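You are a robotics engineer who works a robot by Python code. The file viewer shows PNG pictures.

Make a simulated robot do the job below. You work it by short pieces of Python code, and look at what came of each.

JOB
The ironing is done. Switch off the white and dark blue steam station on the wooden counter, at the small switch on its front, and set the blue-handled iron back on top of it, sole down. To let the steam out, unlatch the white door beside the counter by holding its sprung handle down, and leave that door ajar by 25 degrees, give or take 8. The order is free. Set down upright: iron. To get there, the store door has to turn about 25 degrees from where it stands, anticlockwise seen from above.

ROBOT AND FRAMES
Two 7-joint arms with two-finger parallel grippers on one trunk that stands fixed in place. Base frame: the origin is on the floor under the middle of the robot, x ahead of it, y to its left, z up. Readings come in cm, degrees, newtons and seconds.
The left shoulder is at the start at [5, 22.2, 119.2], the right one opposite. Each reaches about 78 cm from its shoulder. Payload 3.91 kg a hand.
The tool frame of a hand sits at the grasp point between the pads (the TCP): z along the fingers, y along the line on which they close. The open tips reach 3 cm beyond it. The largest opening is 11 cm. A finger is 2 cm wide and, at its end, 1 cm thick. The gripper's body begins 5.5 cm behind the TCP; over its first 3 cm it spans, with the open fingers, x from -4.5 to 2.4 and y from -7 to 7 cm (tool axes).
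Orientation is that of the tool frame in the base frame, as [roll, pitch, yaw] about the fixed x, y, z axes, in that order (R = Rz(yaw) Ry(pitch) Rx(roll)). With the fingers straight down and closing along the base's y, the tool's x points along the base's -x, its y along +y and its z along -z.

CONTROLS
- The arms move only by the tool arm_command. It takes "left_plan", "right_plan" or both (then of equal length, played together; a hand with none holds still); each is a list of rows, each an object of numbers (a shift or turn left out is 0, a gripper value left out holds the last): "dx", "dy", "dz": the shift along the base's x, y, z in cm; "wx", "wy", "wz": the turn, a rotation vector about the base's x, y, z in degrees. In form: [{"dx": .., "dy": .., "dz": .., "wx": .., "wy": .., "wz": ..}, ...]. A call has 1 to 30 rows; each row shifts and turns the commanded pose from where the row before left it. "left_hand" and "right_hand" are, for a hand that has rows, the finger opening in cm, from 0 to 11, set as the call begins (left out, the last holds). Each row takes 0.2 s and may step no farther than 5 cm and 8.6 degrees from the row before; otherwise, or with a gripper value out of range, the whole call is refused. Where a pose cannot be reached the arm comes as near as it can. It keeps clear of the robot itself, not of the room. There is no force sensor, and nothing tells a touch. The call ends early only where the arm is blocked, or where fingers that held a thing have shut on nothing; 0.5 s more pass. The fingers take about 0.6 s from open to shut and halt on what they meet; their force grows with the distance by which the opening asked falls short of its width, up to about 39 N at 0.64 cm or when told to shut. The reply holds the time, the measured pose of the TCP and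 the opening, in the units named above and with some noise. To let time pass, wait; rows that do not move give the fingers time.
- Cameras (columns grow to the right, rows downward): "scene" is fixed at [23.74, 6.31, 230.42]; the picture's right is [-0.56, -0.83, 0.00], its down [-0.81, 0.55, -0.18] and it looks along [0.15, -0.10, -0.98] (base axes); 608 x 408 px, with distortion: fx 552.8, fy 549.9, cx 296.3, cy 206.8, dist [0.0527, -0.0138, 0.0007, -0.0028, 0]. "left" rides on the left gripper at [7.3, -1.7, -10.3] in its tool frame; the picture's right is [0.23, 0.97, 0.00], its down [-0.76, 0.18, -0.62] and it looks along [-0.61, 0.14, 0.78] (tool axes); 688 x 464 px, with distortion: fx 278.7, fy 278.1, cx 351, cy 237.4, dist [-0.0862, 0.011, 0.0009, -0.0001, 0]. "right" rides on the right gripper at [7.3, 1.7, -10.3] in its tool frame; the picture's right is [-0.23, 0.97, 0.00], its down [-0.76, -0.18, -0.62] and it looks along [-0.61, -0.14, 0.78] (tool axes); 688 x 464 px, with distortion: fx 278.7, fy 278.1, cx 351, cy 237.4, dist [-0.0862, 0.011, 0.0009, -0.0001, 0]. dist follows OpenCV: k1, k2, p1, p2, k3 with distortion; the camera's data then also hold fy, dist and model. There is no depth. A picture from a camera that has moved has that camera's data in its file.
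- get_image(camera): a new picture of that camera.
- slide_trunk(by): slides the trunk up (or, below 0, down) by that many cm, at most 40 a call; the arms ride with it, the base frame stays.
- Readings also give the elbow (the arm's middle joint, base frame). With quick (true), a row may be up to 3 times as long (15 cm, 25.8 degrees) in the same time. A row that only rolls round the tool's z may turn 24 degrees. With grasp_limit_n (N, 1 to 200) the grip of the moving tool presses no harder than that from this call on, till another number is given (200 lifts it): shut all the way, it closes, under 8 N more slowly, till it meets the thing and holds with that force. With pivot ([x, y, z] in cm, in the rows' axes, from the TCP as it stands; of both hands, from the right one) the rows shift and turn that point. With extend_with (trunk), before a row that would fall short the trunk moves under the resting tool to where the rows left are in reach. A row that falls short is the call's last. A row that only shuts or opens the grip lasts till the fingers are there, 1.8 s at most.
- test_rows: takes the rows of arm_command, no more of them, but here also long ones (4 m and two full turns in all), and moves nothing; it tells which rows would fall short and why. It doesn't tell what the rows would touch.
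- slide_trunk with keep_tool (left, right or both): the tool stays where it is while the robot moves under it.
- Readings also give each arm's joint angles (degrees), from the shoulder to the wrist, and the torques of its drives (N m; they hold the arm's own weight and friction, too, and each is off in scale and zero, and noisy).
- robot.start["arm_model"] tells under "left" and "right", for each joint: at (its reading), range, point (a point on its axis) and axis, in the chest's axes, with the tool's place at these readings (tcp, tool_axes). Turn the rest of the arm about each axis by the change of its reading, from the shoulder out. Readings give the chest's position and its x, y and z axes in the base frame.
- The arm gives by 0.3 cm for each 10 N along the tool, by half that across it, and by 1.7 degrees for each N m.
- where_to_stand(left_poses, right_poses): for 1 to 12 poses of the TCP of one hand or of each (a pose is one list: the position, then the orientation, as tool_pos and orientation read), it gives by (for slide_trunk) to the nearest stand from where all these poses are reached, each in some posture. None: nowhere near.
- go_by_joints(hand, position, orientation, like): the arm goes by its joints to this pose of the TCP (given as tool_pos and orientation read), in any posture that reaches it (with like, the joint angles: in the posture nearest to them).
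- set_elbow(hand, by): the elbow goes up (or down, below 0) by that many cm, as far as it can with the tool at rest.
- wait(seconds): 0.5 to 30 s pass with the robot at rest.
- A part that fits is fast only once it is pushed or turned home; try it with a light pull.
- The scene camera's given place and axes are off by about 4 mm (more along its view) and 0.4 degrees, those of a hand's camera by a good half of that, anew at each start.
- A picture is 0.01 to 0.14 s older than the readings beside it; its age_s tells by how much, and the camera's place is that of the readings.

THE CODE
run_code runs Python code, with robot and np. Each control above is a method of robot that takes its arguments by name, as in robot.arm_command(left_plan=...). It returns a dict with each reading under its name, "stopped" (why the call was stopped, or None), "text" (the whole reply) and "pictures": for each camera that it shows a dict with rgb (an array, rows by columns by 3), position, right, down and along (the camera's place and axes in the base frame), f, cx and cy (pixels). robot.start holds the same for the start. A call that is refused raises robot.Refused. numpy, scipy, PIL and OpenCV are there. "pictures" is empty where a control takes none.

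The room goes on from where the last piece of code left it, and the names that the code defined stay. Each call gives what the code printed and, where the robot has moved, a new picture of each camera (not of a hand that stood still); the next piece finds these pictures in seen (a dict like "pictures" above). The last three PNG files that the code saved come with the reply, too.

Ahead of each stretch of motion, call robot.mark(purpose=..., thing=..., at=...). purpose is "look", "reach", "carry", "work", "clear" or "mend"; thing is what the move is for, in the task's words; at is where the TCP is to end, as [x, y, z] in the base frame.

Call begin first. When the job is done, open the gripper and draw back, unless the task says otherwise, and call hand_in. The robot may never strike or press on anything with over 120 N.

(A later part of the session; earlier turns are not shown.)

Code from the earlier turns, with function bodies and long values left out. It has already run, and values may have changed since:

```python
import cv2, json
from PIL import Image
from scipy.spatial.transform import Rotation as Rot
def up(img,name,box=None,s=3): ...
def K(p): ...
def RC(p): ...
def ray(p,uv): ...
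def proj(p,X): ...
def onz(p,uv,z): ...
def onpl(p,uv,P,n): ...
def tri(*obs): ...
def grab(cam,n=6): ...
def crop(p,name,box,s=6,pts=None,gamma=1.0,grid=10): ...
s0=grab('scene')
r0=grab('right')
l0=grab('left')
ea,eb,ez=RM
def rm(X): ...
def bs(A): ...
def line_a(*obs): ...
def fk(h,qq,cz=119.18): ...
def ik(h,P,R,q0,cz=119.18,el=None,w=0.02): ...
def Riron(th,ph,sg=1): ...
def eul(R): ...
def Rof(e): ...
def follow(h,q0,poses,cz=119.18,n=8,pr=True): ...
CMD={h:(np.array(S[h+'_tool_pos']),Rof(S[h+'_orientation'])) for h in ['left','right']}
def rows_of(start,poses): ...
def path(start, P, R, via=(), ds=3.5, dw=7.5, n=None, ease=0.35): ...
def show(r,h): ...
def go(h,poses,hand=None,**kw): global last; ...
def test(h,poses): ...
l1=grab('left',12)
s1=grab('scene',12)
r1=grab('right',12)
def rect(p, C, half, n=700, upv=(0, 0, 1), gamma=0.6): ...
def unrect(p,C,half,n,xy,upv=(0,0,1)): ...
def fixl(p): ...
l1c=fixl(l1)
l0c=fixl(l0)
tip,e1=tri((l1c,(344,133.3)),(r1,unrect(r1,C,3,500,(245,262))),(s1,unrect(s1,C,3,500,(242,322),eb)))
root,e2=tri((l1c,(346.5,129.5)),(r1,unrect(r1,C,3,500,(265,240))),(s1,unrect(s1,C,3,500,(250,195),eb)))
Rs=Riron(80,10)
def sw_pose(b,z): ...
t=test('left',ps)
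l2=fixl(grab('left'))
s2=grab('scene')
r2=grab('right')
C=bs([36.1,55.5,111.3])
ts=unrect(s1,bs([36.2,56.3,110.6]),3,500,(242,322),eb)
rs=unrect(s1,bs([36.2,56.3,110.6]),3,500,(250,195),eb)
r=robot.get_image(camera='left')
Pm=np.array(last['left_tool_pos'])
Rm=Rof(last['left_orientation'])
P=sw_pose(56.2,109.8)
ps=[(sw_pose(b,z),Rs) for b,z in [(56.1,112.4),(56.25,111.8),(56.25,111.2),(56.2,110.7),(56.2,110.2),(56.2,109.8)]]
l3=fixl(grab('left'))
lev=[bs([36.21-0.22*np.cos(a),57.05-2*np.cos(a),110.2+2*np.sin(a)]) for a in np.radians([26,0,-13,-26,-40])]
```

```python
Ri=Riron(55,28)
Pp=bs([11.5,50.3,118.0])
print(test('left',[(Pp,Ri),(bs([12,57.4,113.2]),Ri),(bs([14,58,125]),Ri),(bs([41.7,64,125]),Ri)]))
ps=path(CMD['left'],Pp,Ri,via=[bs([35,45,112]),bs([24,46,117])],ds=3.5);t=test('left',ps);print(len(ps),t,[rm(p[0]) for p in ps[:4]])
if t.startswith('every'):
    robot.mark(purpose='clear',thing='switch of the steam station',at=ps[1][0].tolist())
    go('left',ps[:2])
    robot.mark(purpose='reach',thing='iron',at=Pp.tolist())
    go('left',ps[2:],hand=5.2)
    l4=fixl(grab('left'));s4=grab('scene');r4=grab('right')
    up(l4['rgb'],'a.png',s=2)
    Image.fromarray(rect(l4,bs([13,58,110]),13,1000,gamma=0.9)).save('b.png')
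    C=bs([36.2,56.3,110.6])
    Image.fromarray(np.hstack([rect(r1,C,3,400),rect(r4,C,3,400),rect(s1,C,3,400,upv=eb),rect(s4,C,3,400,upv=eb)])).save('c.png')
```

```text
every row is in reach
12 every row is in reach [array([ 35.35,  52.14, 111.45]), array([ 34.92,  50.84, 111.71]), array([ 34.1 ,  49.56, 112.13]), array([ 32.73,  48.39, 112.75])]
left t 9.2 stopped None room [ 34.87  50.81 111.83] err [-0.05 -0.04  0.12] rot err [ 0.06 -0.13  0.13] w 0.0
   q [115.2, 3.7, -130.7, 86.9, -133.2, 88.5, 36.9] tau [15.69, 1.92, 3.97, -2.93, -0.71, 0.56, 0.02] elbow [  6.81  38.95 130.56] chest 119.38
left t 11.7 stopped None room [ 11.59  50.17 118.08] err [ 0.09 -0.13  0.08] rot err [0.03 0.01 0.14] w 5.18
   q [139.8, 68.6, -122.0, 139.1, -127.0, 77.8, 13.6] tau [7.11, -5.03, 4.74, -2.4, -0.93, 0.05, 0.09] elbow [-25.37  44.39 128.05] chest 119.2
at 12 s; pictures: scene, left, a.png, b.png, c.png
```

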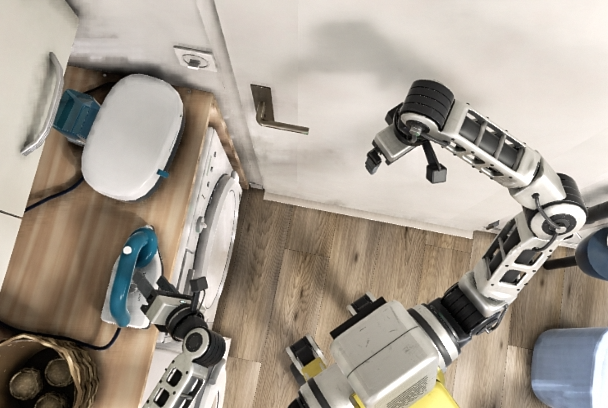

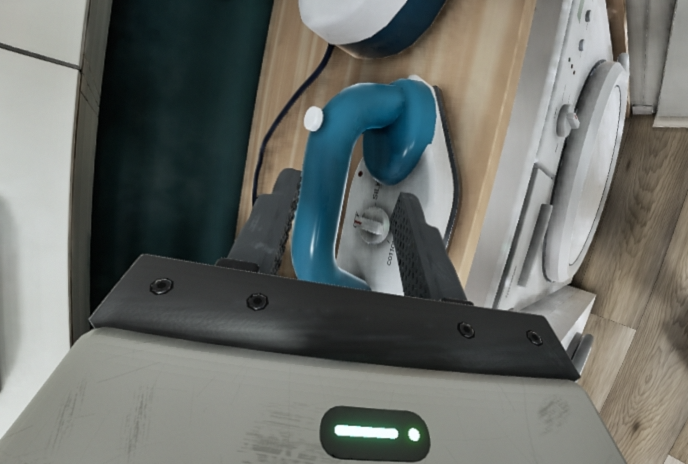

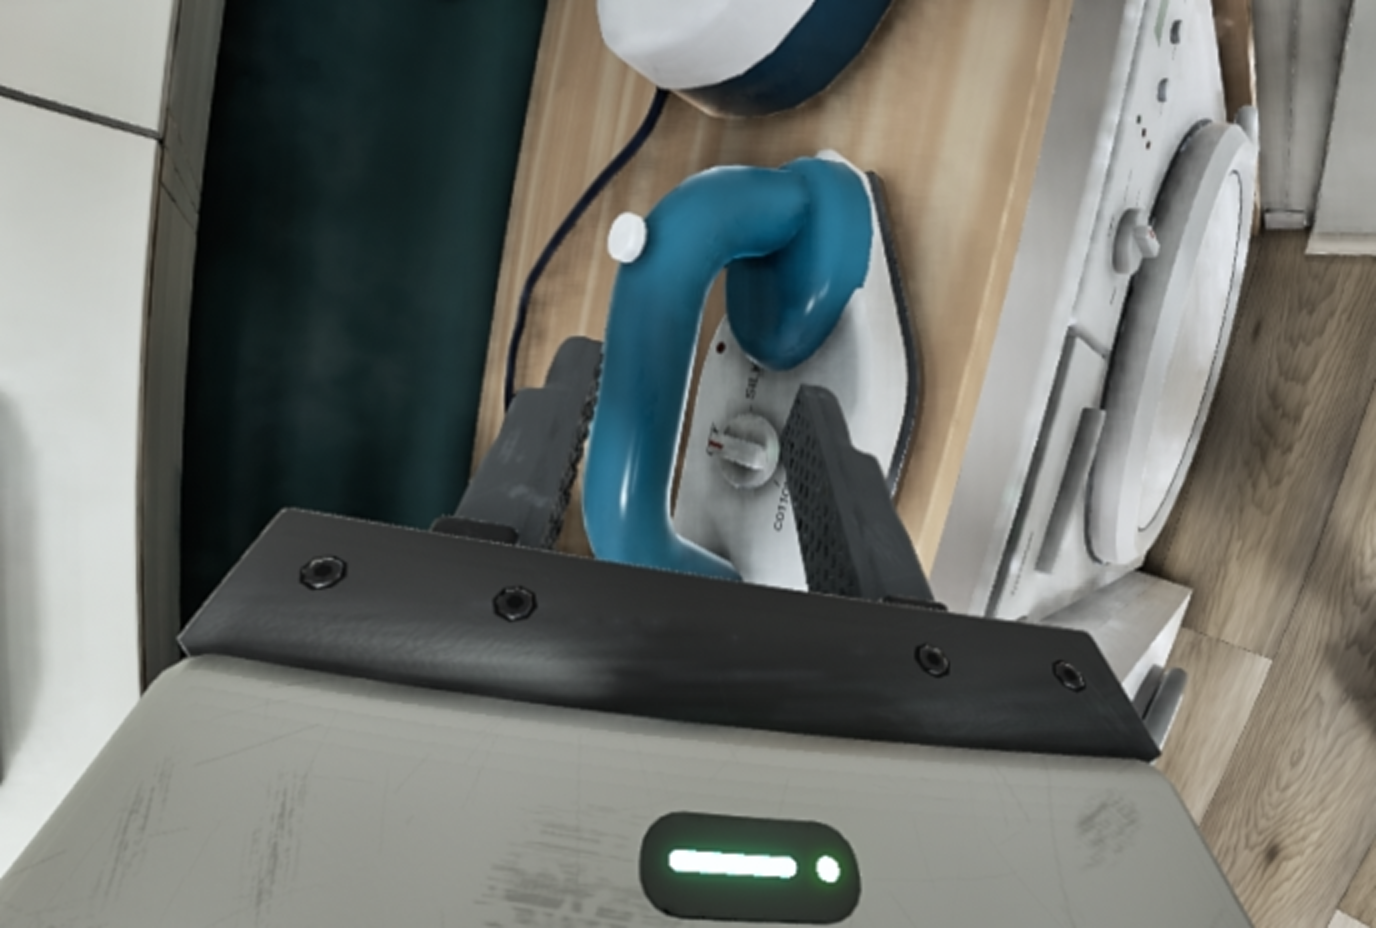

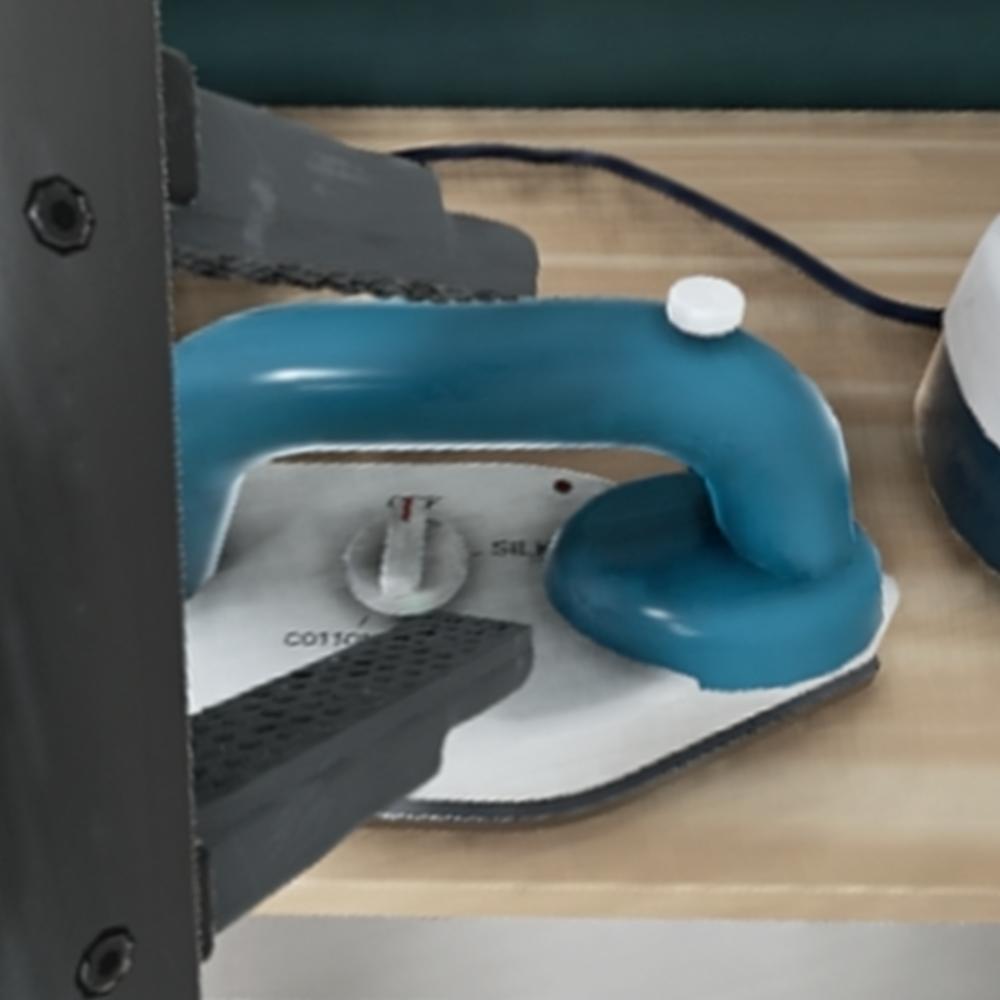

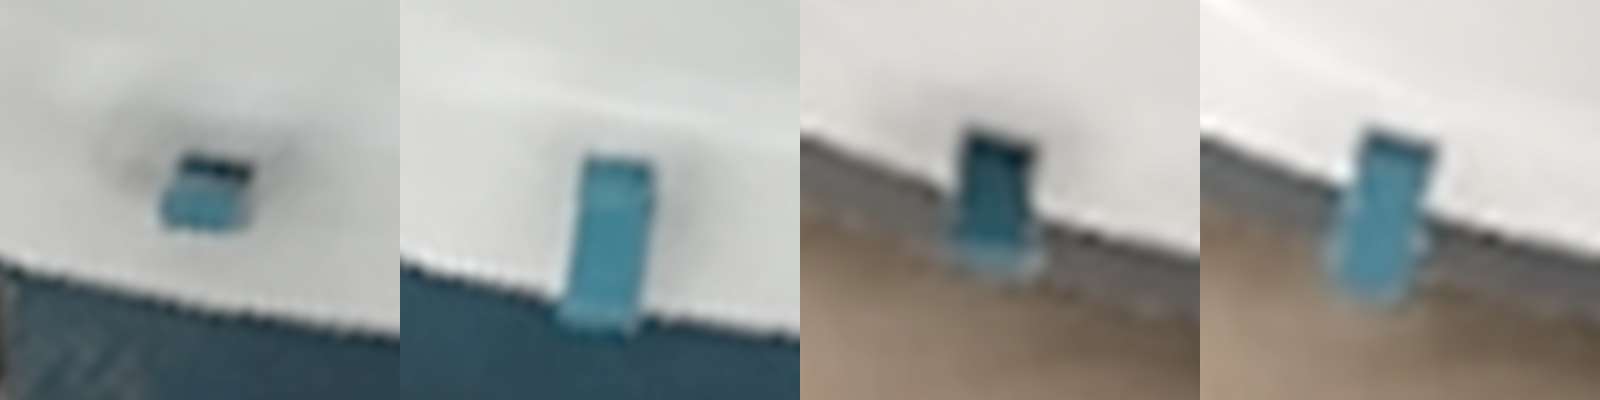

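```python
Ci=bs([13,58,110]);U=lambda x,y:unrect(l4,Ci,13,1000,(x,y))
def T(n,*o):
    x,e=tri(*o);print(n,rm(x),e);return x
T('button top',(l4,U(706,296)),(s0,(126.3,249.5)))
print('handle axis',line_a((l4,U(400,372)),(l4,U(500,373)),(l4,U(600,370)),(s0,(126.5,265)),(s0,(122,282))))
for n,xy in dict(top=(480,303),bot=(480,445)).items(): print(n,rm(onpl(l4,U(*xy),bs([12,58.2,112.5]),Ci-l4['position'])))
for n,xy in dict(dialc=(406,560),dialtop=(404,537),lump=(548,570),lumptop=(690,520),sole_tip=(878,672)).items(): print(n,rm(onpl(l4,U(*xy),bs([12,58.2,112.5]),eb)))
T('sole tip',(l4,U(878,672)),(r0,(627,159)))
print('sole side',line_a((l4,U(450,820)),(s0,(157.5,295)),(l0c,(490,219))))
print('counter front top',line_a((l4,U(600,885)),(s0,(184,215))))
# station top silhouettes
def edge_u(p,v,u0,u1):
    g=p['rgb'][v-1:v+2,u0:u1].astype(float).mean((0,2));d=np.abs(np.diff(g));i=d.argmax();w=d[max(i-1,0):i+2];return (u0+.5+(np.arange(max(i-1,0),i+2)@w)/w.sum(),v)
for p,vs,ur in [(l1c,[85,100],(280,310)),(l2,[100,115],(315,350)),(l3,[100,115],(290,320))]:
    for v in vs:
        uv=edge_u(p,v,*ur);print(uv,[rm(onpl(p,uv,bs([0,b,0]),eb)) for b in (65,71,73)])
```

```text
button top [ 17.52  57.92 116.08] [0.1, 0.1]
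handle axis (array([ 57.63, 114.3 ]), array([ 0.03,  0.03, -0.06,  0.01, -0.01]))
top [ 12.5   60.14 114.55]
bot [ 12.53  57.77 112.03]
dialc [ 10.37  58.2  107.44]
dialtop [ 10.38  58.2  108.36]
lump [ 14.37  58.2  107.08]
lumptop [ 18.1   58.2  109.12]
sole_tip [ 25.    58.2  102.46]
sole tip [ 24.79  57.89 102.78] [0.06, 0.06]
sole side (array([ 52.56, 103.37]), array([ 0., -0., -0.]))
counter front top (array([ 50.98, 103.11]), array([0., 0.]))
(np.float64(295.2137834036568), 85) [array([ 38.92,  65.  , 113.78]), array([ 39.02,  71.  , 112.52]), array([ 39.05,  73.  , 112.09])]
(np.float64(292.8301886792453), 100) [array([ 37.39,  65.  , 113.8 ]), array([ 37.21,  71.  , 112.54]), array([ 37.14,  73.  , 112.11])]
(np.float64(337.2930007446016), 100) [array([ 40.2 ,  65.  , 113.31]), array([ 39.98,  71.  , 112.21]), array([ 39.91,  73.  , 111.85])]
(np.float64(334.3206997084548), 115) [array([ 39.07,  65.  , 113.31]), array([ 38.56,  71.  , 112.22]), array([ 38.4 ,  73.  , 111.86])]
(np.float64(308.7121409921671), 100) [array([ 39.81,  65.  , 112.79]), array([ 39.49,  71.  , 112.26]), array([ 39.39,  73.  , 112.09])]
(np.float64(306.5067385444744), 115) [array([ 38.74,  65.  , 112.78]), array([ 38.13,  71.  , 112.25]), array([ 37.93,  73.  , 112.07])]
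at 12 s; pictures: none, as the robot has not moved
```

```python
H=bs([12.2,57.75,114.25]);d=bs([0,np.sin(np.radians(55)),-np.cos(np.radians(55))])
G=H-0.8*Ri[:,2]
ps=path(CMD['left'],G,Ri,via=[G-6*d,G-3*d],ds=2.0);t=test('left',ps);print(len(ps),t)
robot.mark(purpose='reach',thing='iron',at=G.tolist())
go('left',ps)
l5=fixl(grab('left'));up(l5['rgb'],'a.png',box=(150,0,600,320),s=3)
```

```text
6 every row is in reach
left t 13.2 stopped None room [ 11.87  57.1  114.48] err [ 0.05 -0.07 -0.18] rot err [-0.18 -0.01  0.19] w 5.18
   q [130.3, 72.8, -123.3, 128.8, -135.6, 67.0, 6.9] tau [7.94, -5.13, 5.68, -1.21, -0.87, -0.29, 0.12] elbow [-25.75  45.28 125.06] chest 119.12
at 13 s; pictures: scene, left, a.png
```

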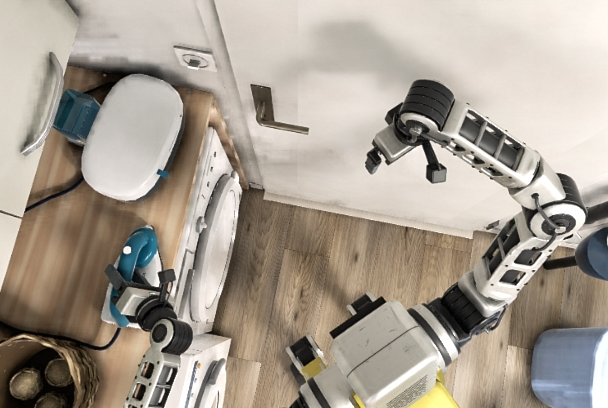

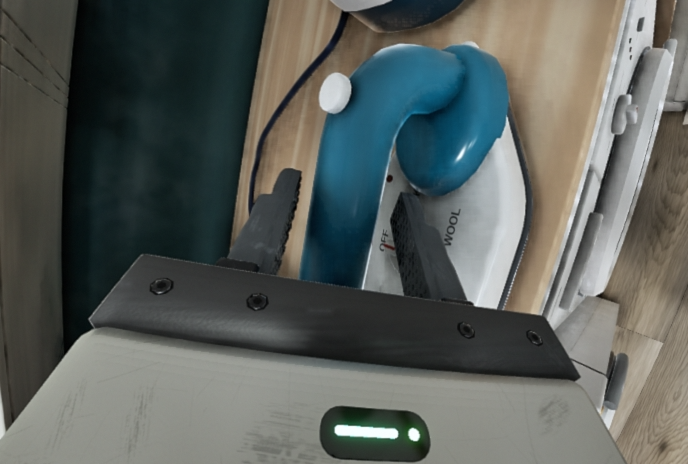

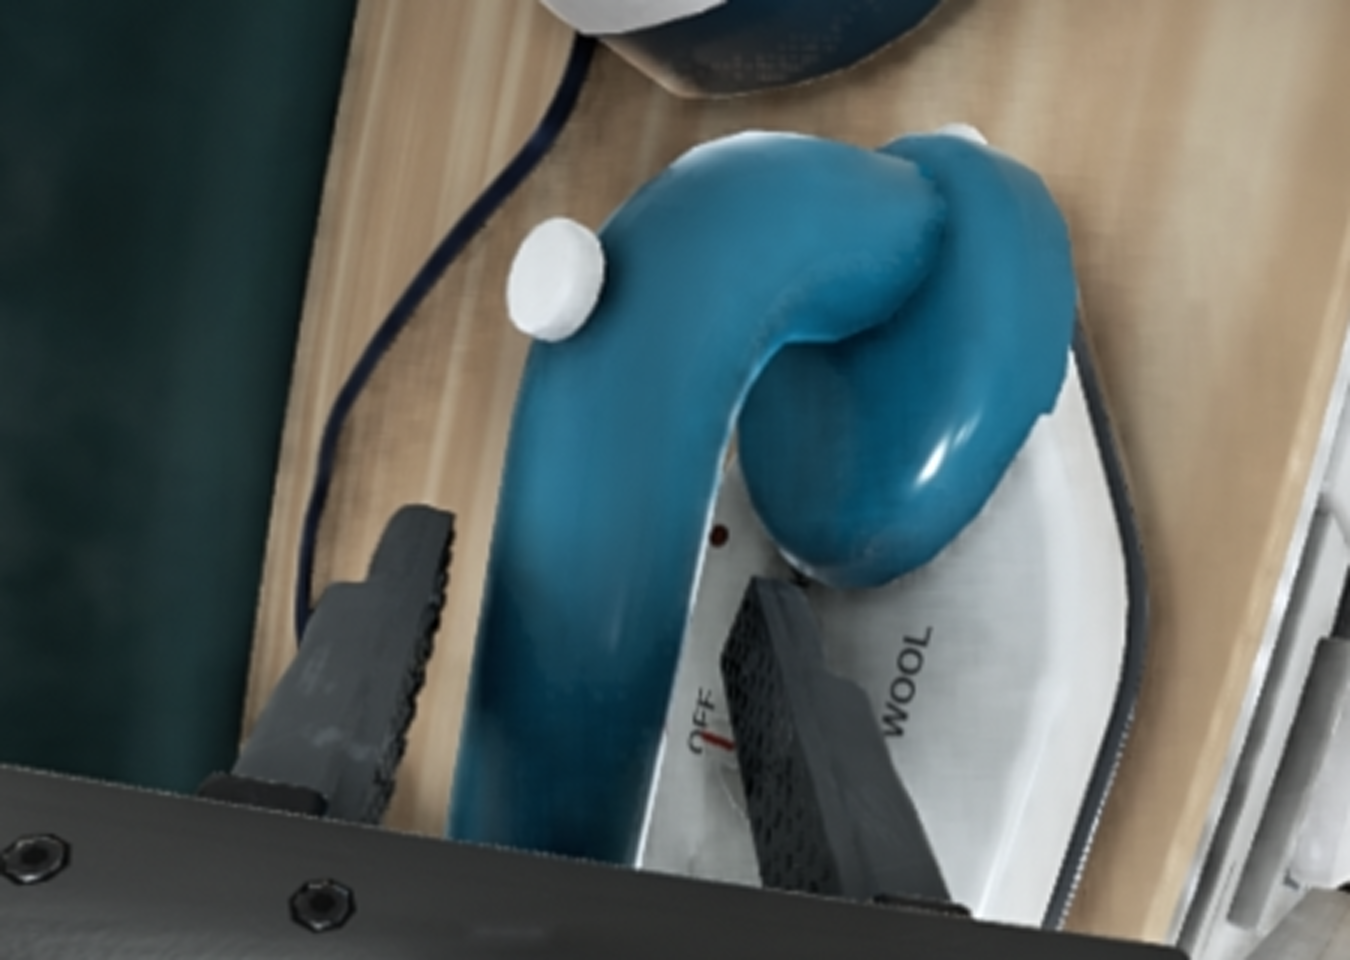

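```python
go('left',[CMD['left']],hand=0)
l6=fixl(grab('left',3));g6=dict(last)
if 2.5<last['left_width']<3.9:
    P=G+bs([2.5,0.5,13])
    ps=path(CMD['left'],P,Ri,via=[G+[0,0,7]],ds=2.2,ease=0.6);t=test('left',ps);print(len(ps),t)
    robot.mark(purpose='carry',thing='iron',at=(G+bs([29.8,6.6,9.6])).tolist())
    go('left',ps)
    l7=fixl(grab('left',3));r7=grab('right');s7=grab('scene')
    up(np.hstack([l6['rgb'][:320,200:580],l7['rgb'][:320,200:580]]),'a.png',s=2)
```

```text
left t 14.1 stopped None room [ 11.87  57.19 114.68] err [0.04 0.02 0.02] rot err [ 0.31 -0.33  0.45] w 3.37
   q [130.2, 72.7, -123.1, 128.8, -136.1, 67.1, 7.4] tau [6.49, -5.49, 4.59, -0.2, 0.19, -0.02, -0.11] elbow [-25.75  45.28 125.06] chest 119.12
10 every row is in reach
left t 16.6 stopped None room [ 14.38  57.77 127.69] err [0.06 0.1  0.03] rot err [-0.49  0.02  0.01] w 3.37
   q [140.7, 61.9, -113.4, 113.6, -112.8, 72.6, -6.8] tau [14.41, -5.38, 9.73, -3.89, -2.51, -1.19, -0.02] elbow [-22.77  44.69 130.74] chest 119.16
at 17 s; pictures: scene, left, a.png
```

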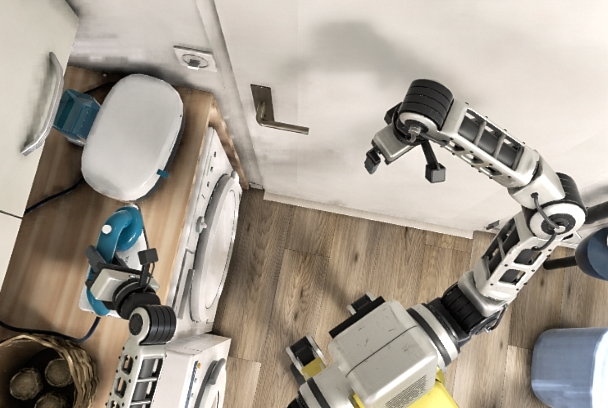

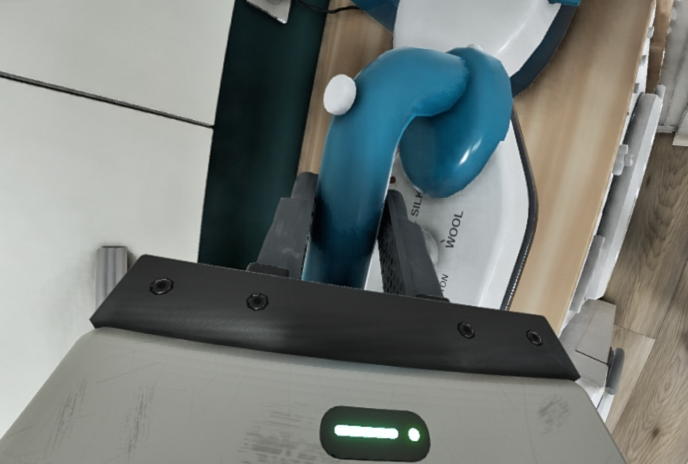

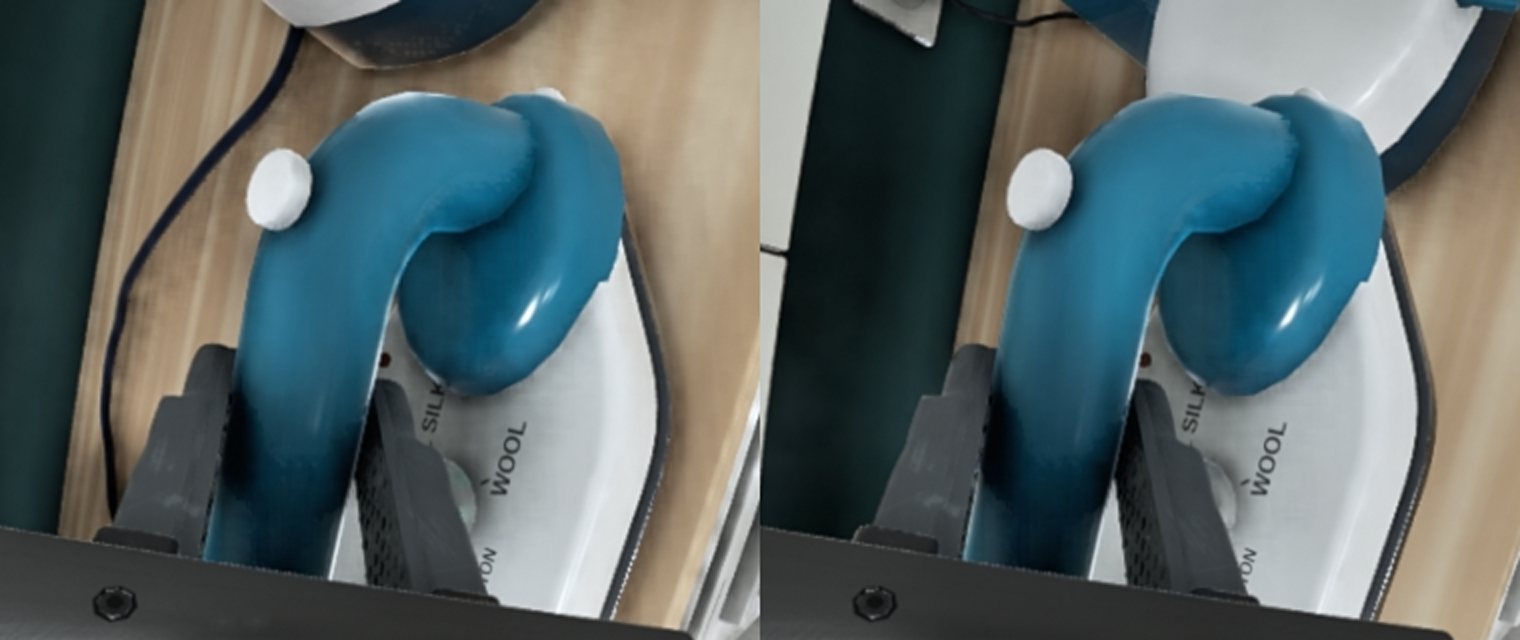

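```python
def topview(p,z,ar,br,s=25,gamma=1.0,grid=5):
    A,B=np.meshgrid(np.arange(ar[0],ar[1],1/s),np.arange(br[1],br[0],-1/s))
    uv=proj(p,bs(np.stack([A,B,0*A+z],-1).reshape(-1,3))).reshape(*A.shape,2).astype(np.float32)
    im=cv2.remap(p['rgb'],uv[...,0],uv[...,1],cv2.INTER_CUBIC);im=(255*(im/255.)**gamma).astype(np.uint8)
    for a in range(ar[0],ar[1],grid):
        cv2.putText(im,str(a),((a-ar[0])*s,12),0,0.45,(255,0,0),1)
        for b in range(br[1],br[0],-grid):
            cv2.circle(im,((a-ar[0])*s,(br[1]-b)*s),2,(255,0,0),-1);cv2.putText(im,str(b),(2,(br[1]-b)*s),0,0.45,(255,0,0),1)
    return im
g=s4['rgb'].astype(int);m=((g.min(2)>135)&(g.max(2)-g.min(2)<22)).astype(np.uint8);m[:72]=0;m[:,184:]=0
m=cv2.morphologyEx(m,cv2.MORPH_OPEN,cv2.getStructuringElement(cv2.MORPH_ELLIPSE,(15,15)))
n,lab=cv2.connectedComponents(m);c=cv2.findContours((lab==lab[140,130]).astype(np.uint8),0,1)[0][0][:,0]
O=np.array([rm(onz(s4,tuple(u),112))[:2] for u in c],np.float32);M=cv2.moments(O)
print(M['m10']/M['m00'],M['m01']/M['m00'],np.degrees(.5*np.arctan2(2*M['mu11'],M['mu20']-M['mu02'])),cv2.minAreaRect(O))
Image.fromarray(topview(s4,112.3,(20,65),(50,80),gamma=1.6)).save('a.png')
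Image.fromarray(topview(r4,112.3,(20,65),(50,80),gamma=1.6)).save('b.png')
```

```text
42.594816930554096 64.02202327437824 -7.870254629056446 ((42.65660858154297, 64.00979614257812), (18.442888259887695, 28.696516036987305), 81.97613525390625)
at 17 s; pictures: a.png, b.png
```

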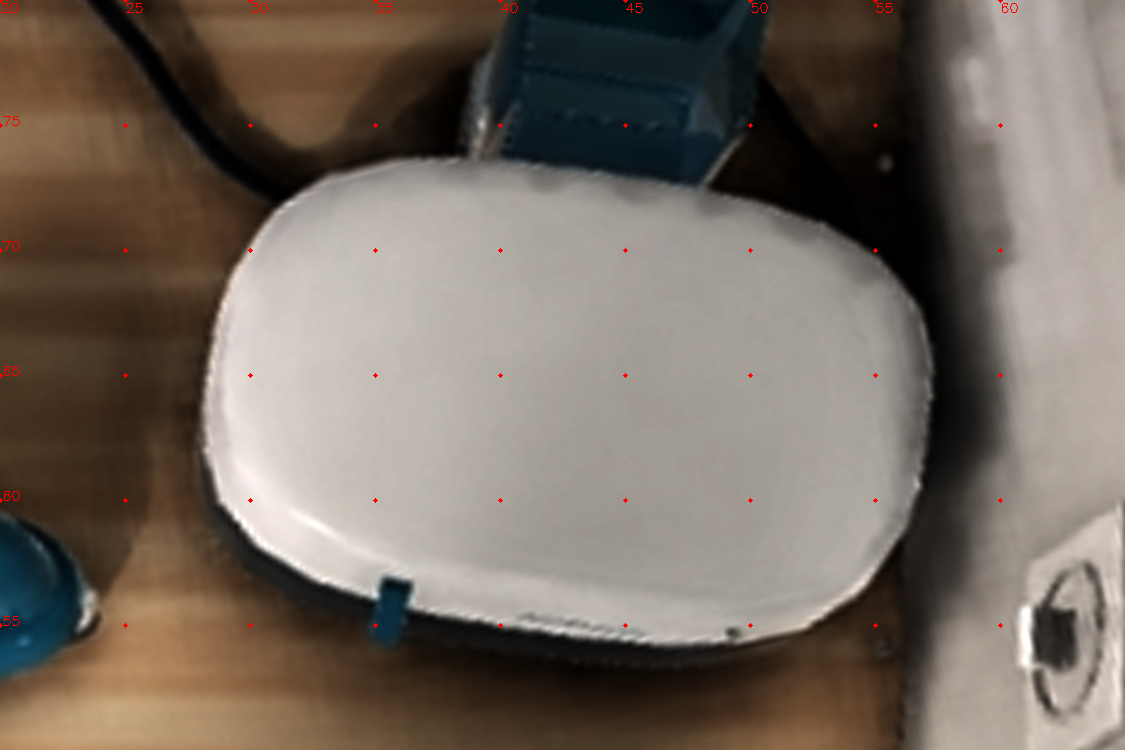

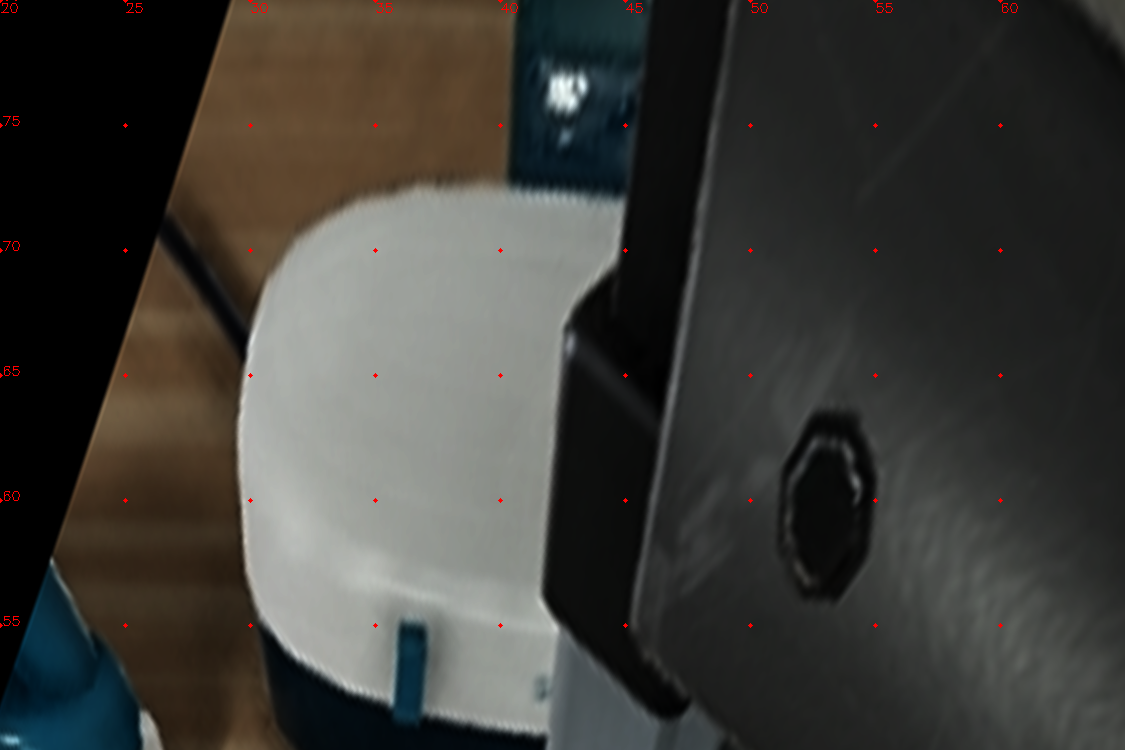

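```python
Rz=lambda a:Rot.from_euler('z',a,degrees=True).as_matrix()
Rp=Rz(-7)@Ri
def place(dz): return bs([42.0,64.5,114.25+dz])-0.8*Rp[:,2]
ps=path(CMD['left'],place(10.6),Rp,via=[place(13.5)-bs([10,2,0]),place(13.5)],ds=3.2,ease=0.6)
t=test('left',ps);print(len(ps),t)
if t.startswith('every'):
    robot.mark(purpose='carry',thing='iron',at=place(9.6).tolist())
    go('left',ps)
    l8=fixl(grab('left'));r8=grab('right');s8=grab('scene')
    Image.fromarray(np.hstack([rect(r8,bs([40,62,116]),16,700,gamma=1),rect(s8,bs([42,62,116]),18,700,upv=eb,gamma=1)])).save('a.png')
    up(l8['rgb'],'b.png',s=2)
```

```text
18 every row is in reach
left t 21.3 stopped None room [ 41.66  64.11 125.27] err [0.1  0.14 0.01] rot err [-0.25  0.29 -0.06] w 3.37
   q [112.8, 11.5, -107.9, 41.7, -103.5, 50.5, -26.8] tau [25.99, 0.01, 5.99, -4.43, -1.59, -2.13, -0.2] elbow [  4.35  41.51 129.83] chest 119.12
at 21 s; pictures: scene, left, a.png, b.png
```

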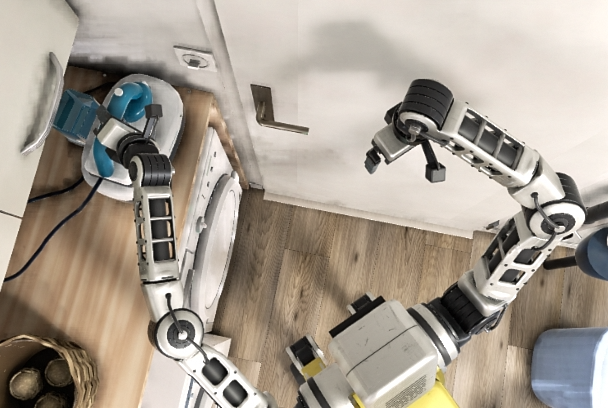

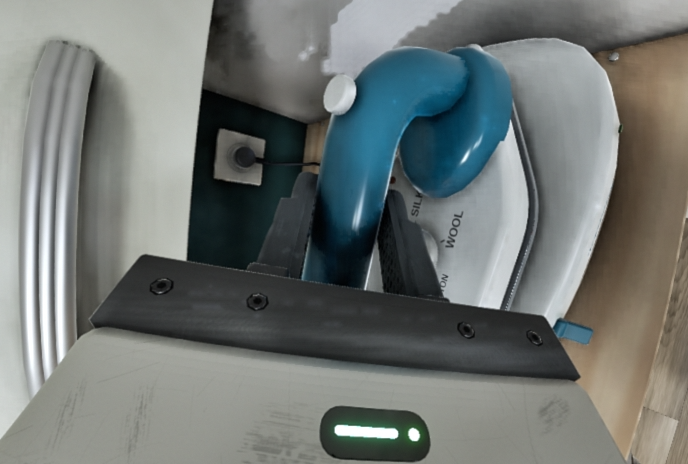

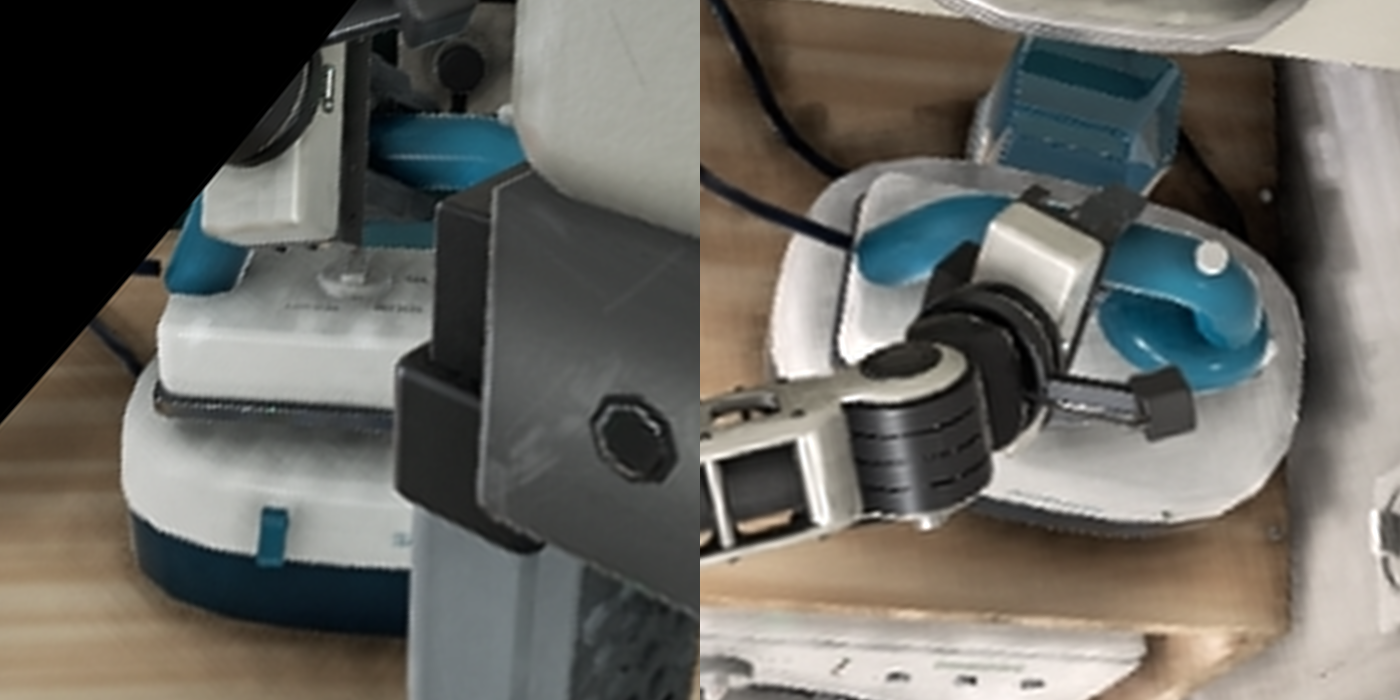

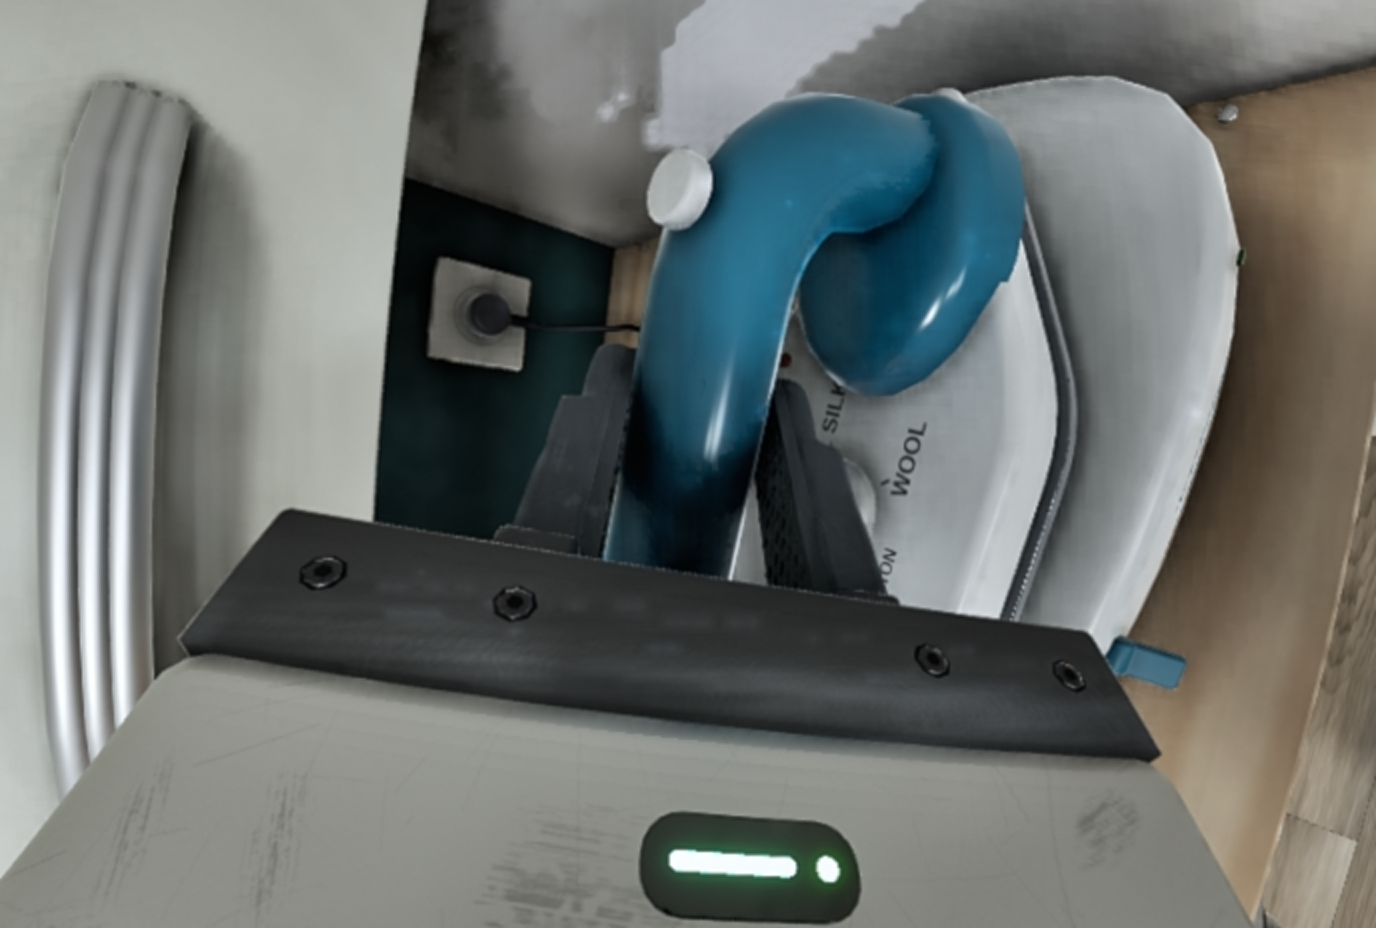

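```python
go('left',[(place(z),Rp) for z in (10.2,9.9,9.65)])
l9=fixl(grab('left',3))
up(np.hstack([l8['rgb'][:360,280:660],l9['rgb'][:360,280:660]]),'a.png',s=2)
```

```text
left t 22.1 stopped None room [ 41.41  63.95 124.21] err [-0.15 -0.02 -0.1 ] rot err [-0.25  0.29  0.04] w 3.37
   q [112.5, 12.5, -108.7, 44.1, -104.7, 49.9, -24.5] tau [26.64, 0.83, 5.97, -4.55, -1.73, -2.03, -0.15] elbow [  4.4   41.93 129.68] chest 119.11
at 22 s; pictures: scene, left, a.png
```

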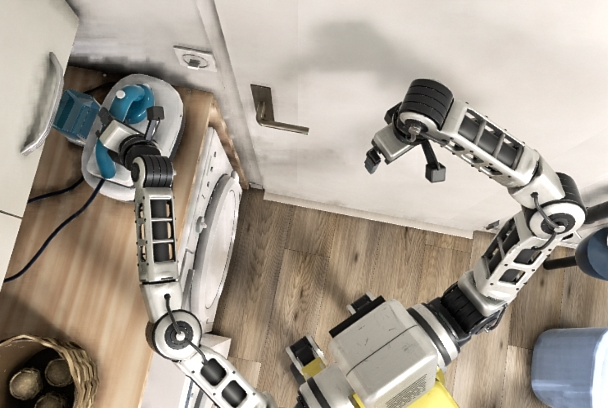

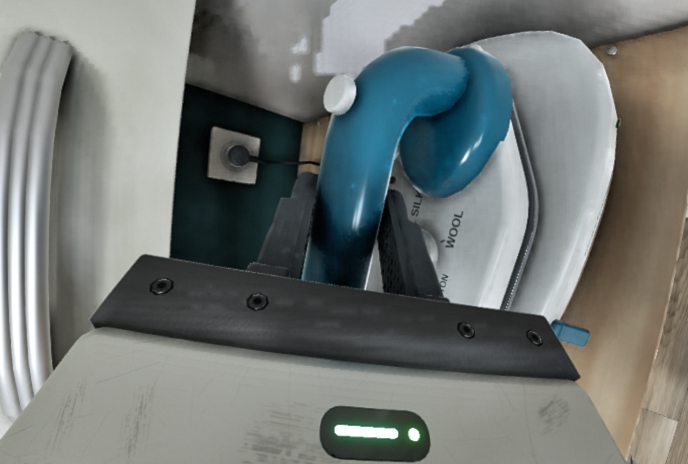

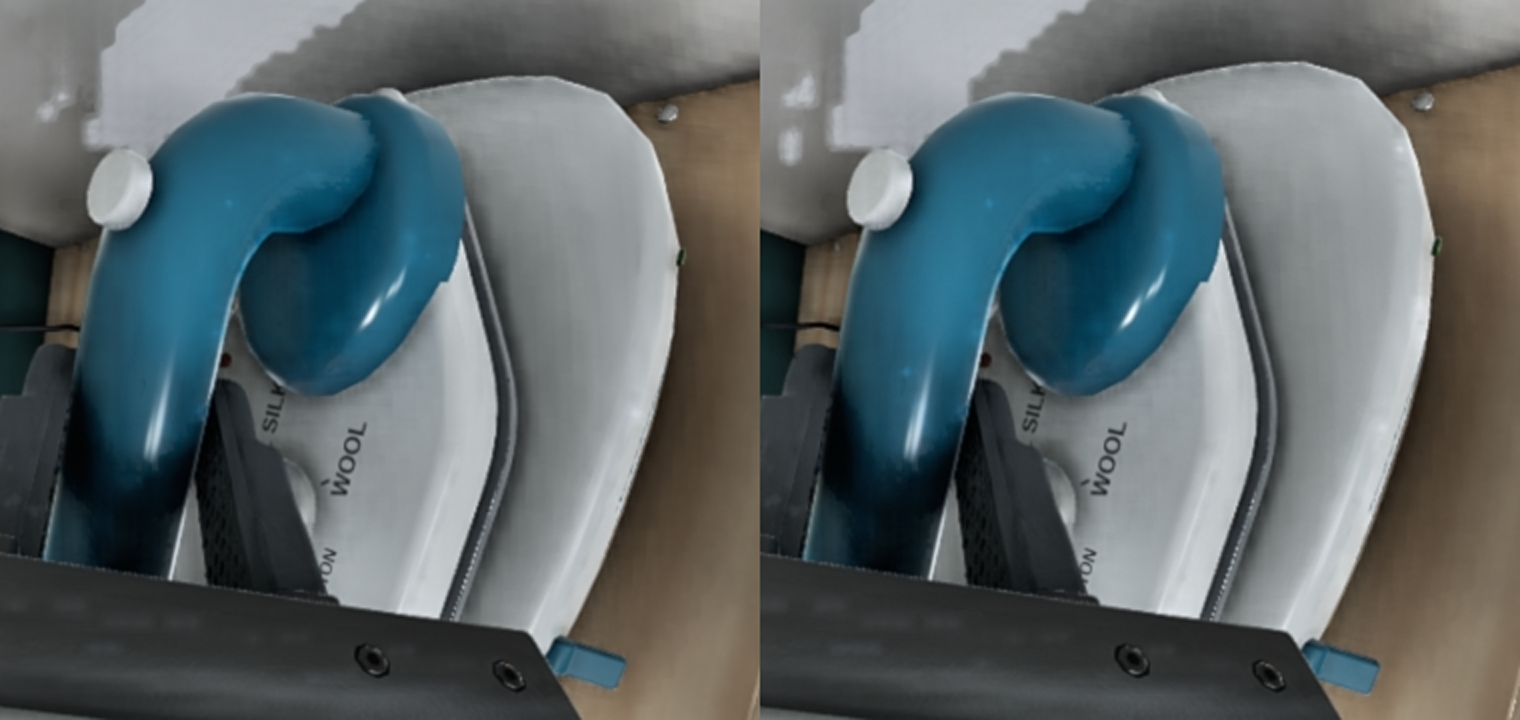

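```python
go('left',[(place(z),Rp) for z in (9.45,9.25)])
```

```text
left t 22.8 stopped None room [ 41.5   63.96 123.87] err [-0.06 -0.01 -0.04] rot err [-0.05  0.05  0.12] w 3.37
   q [112.4, 12.9, -109.0, 45.1, -105.5, 49.5, -23.3] tau [25.66, 0.16, 6.44, -4.18, -1.6, -1.89, -0.3] elbow [  3.81  42.02 129.88] chest 119.12
at 23 s; pictures: scene
```

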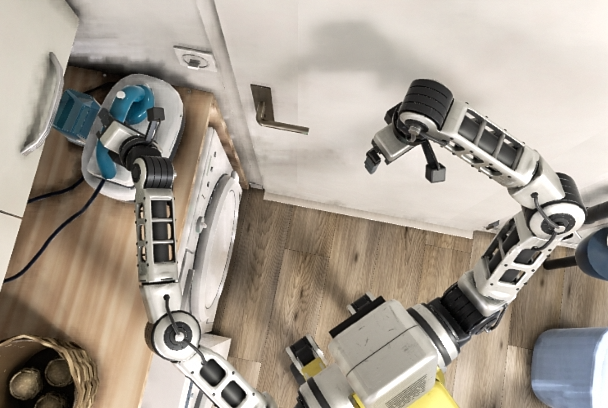

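```python
go('left',[(place(z),Rp) for z in (9.05,8.9)])
```

```text
left t 23.4 stopped None room [ 41.58  63.83 123.94] err [ 0.03 -0.14  0.38] rot err [ 0.13 -0.4   0.02] w 3.37
   q [112.3, 13.1, -109.2, 45.6, -106.2, 49.0, -22.5] tau [20.9, 0.33, 4.93, -3.02, -1.23, -1.43, -0.25] elbow [  3.89  42.17 129.81] chest 119.1
at 23 s; pictures: scene
```

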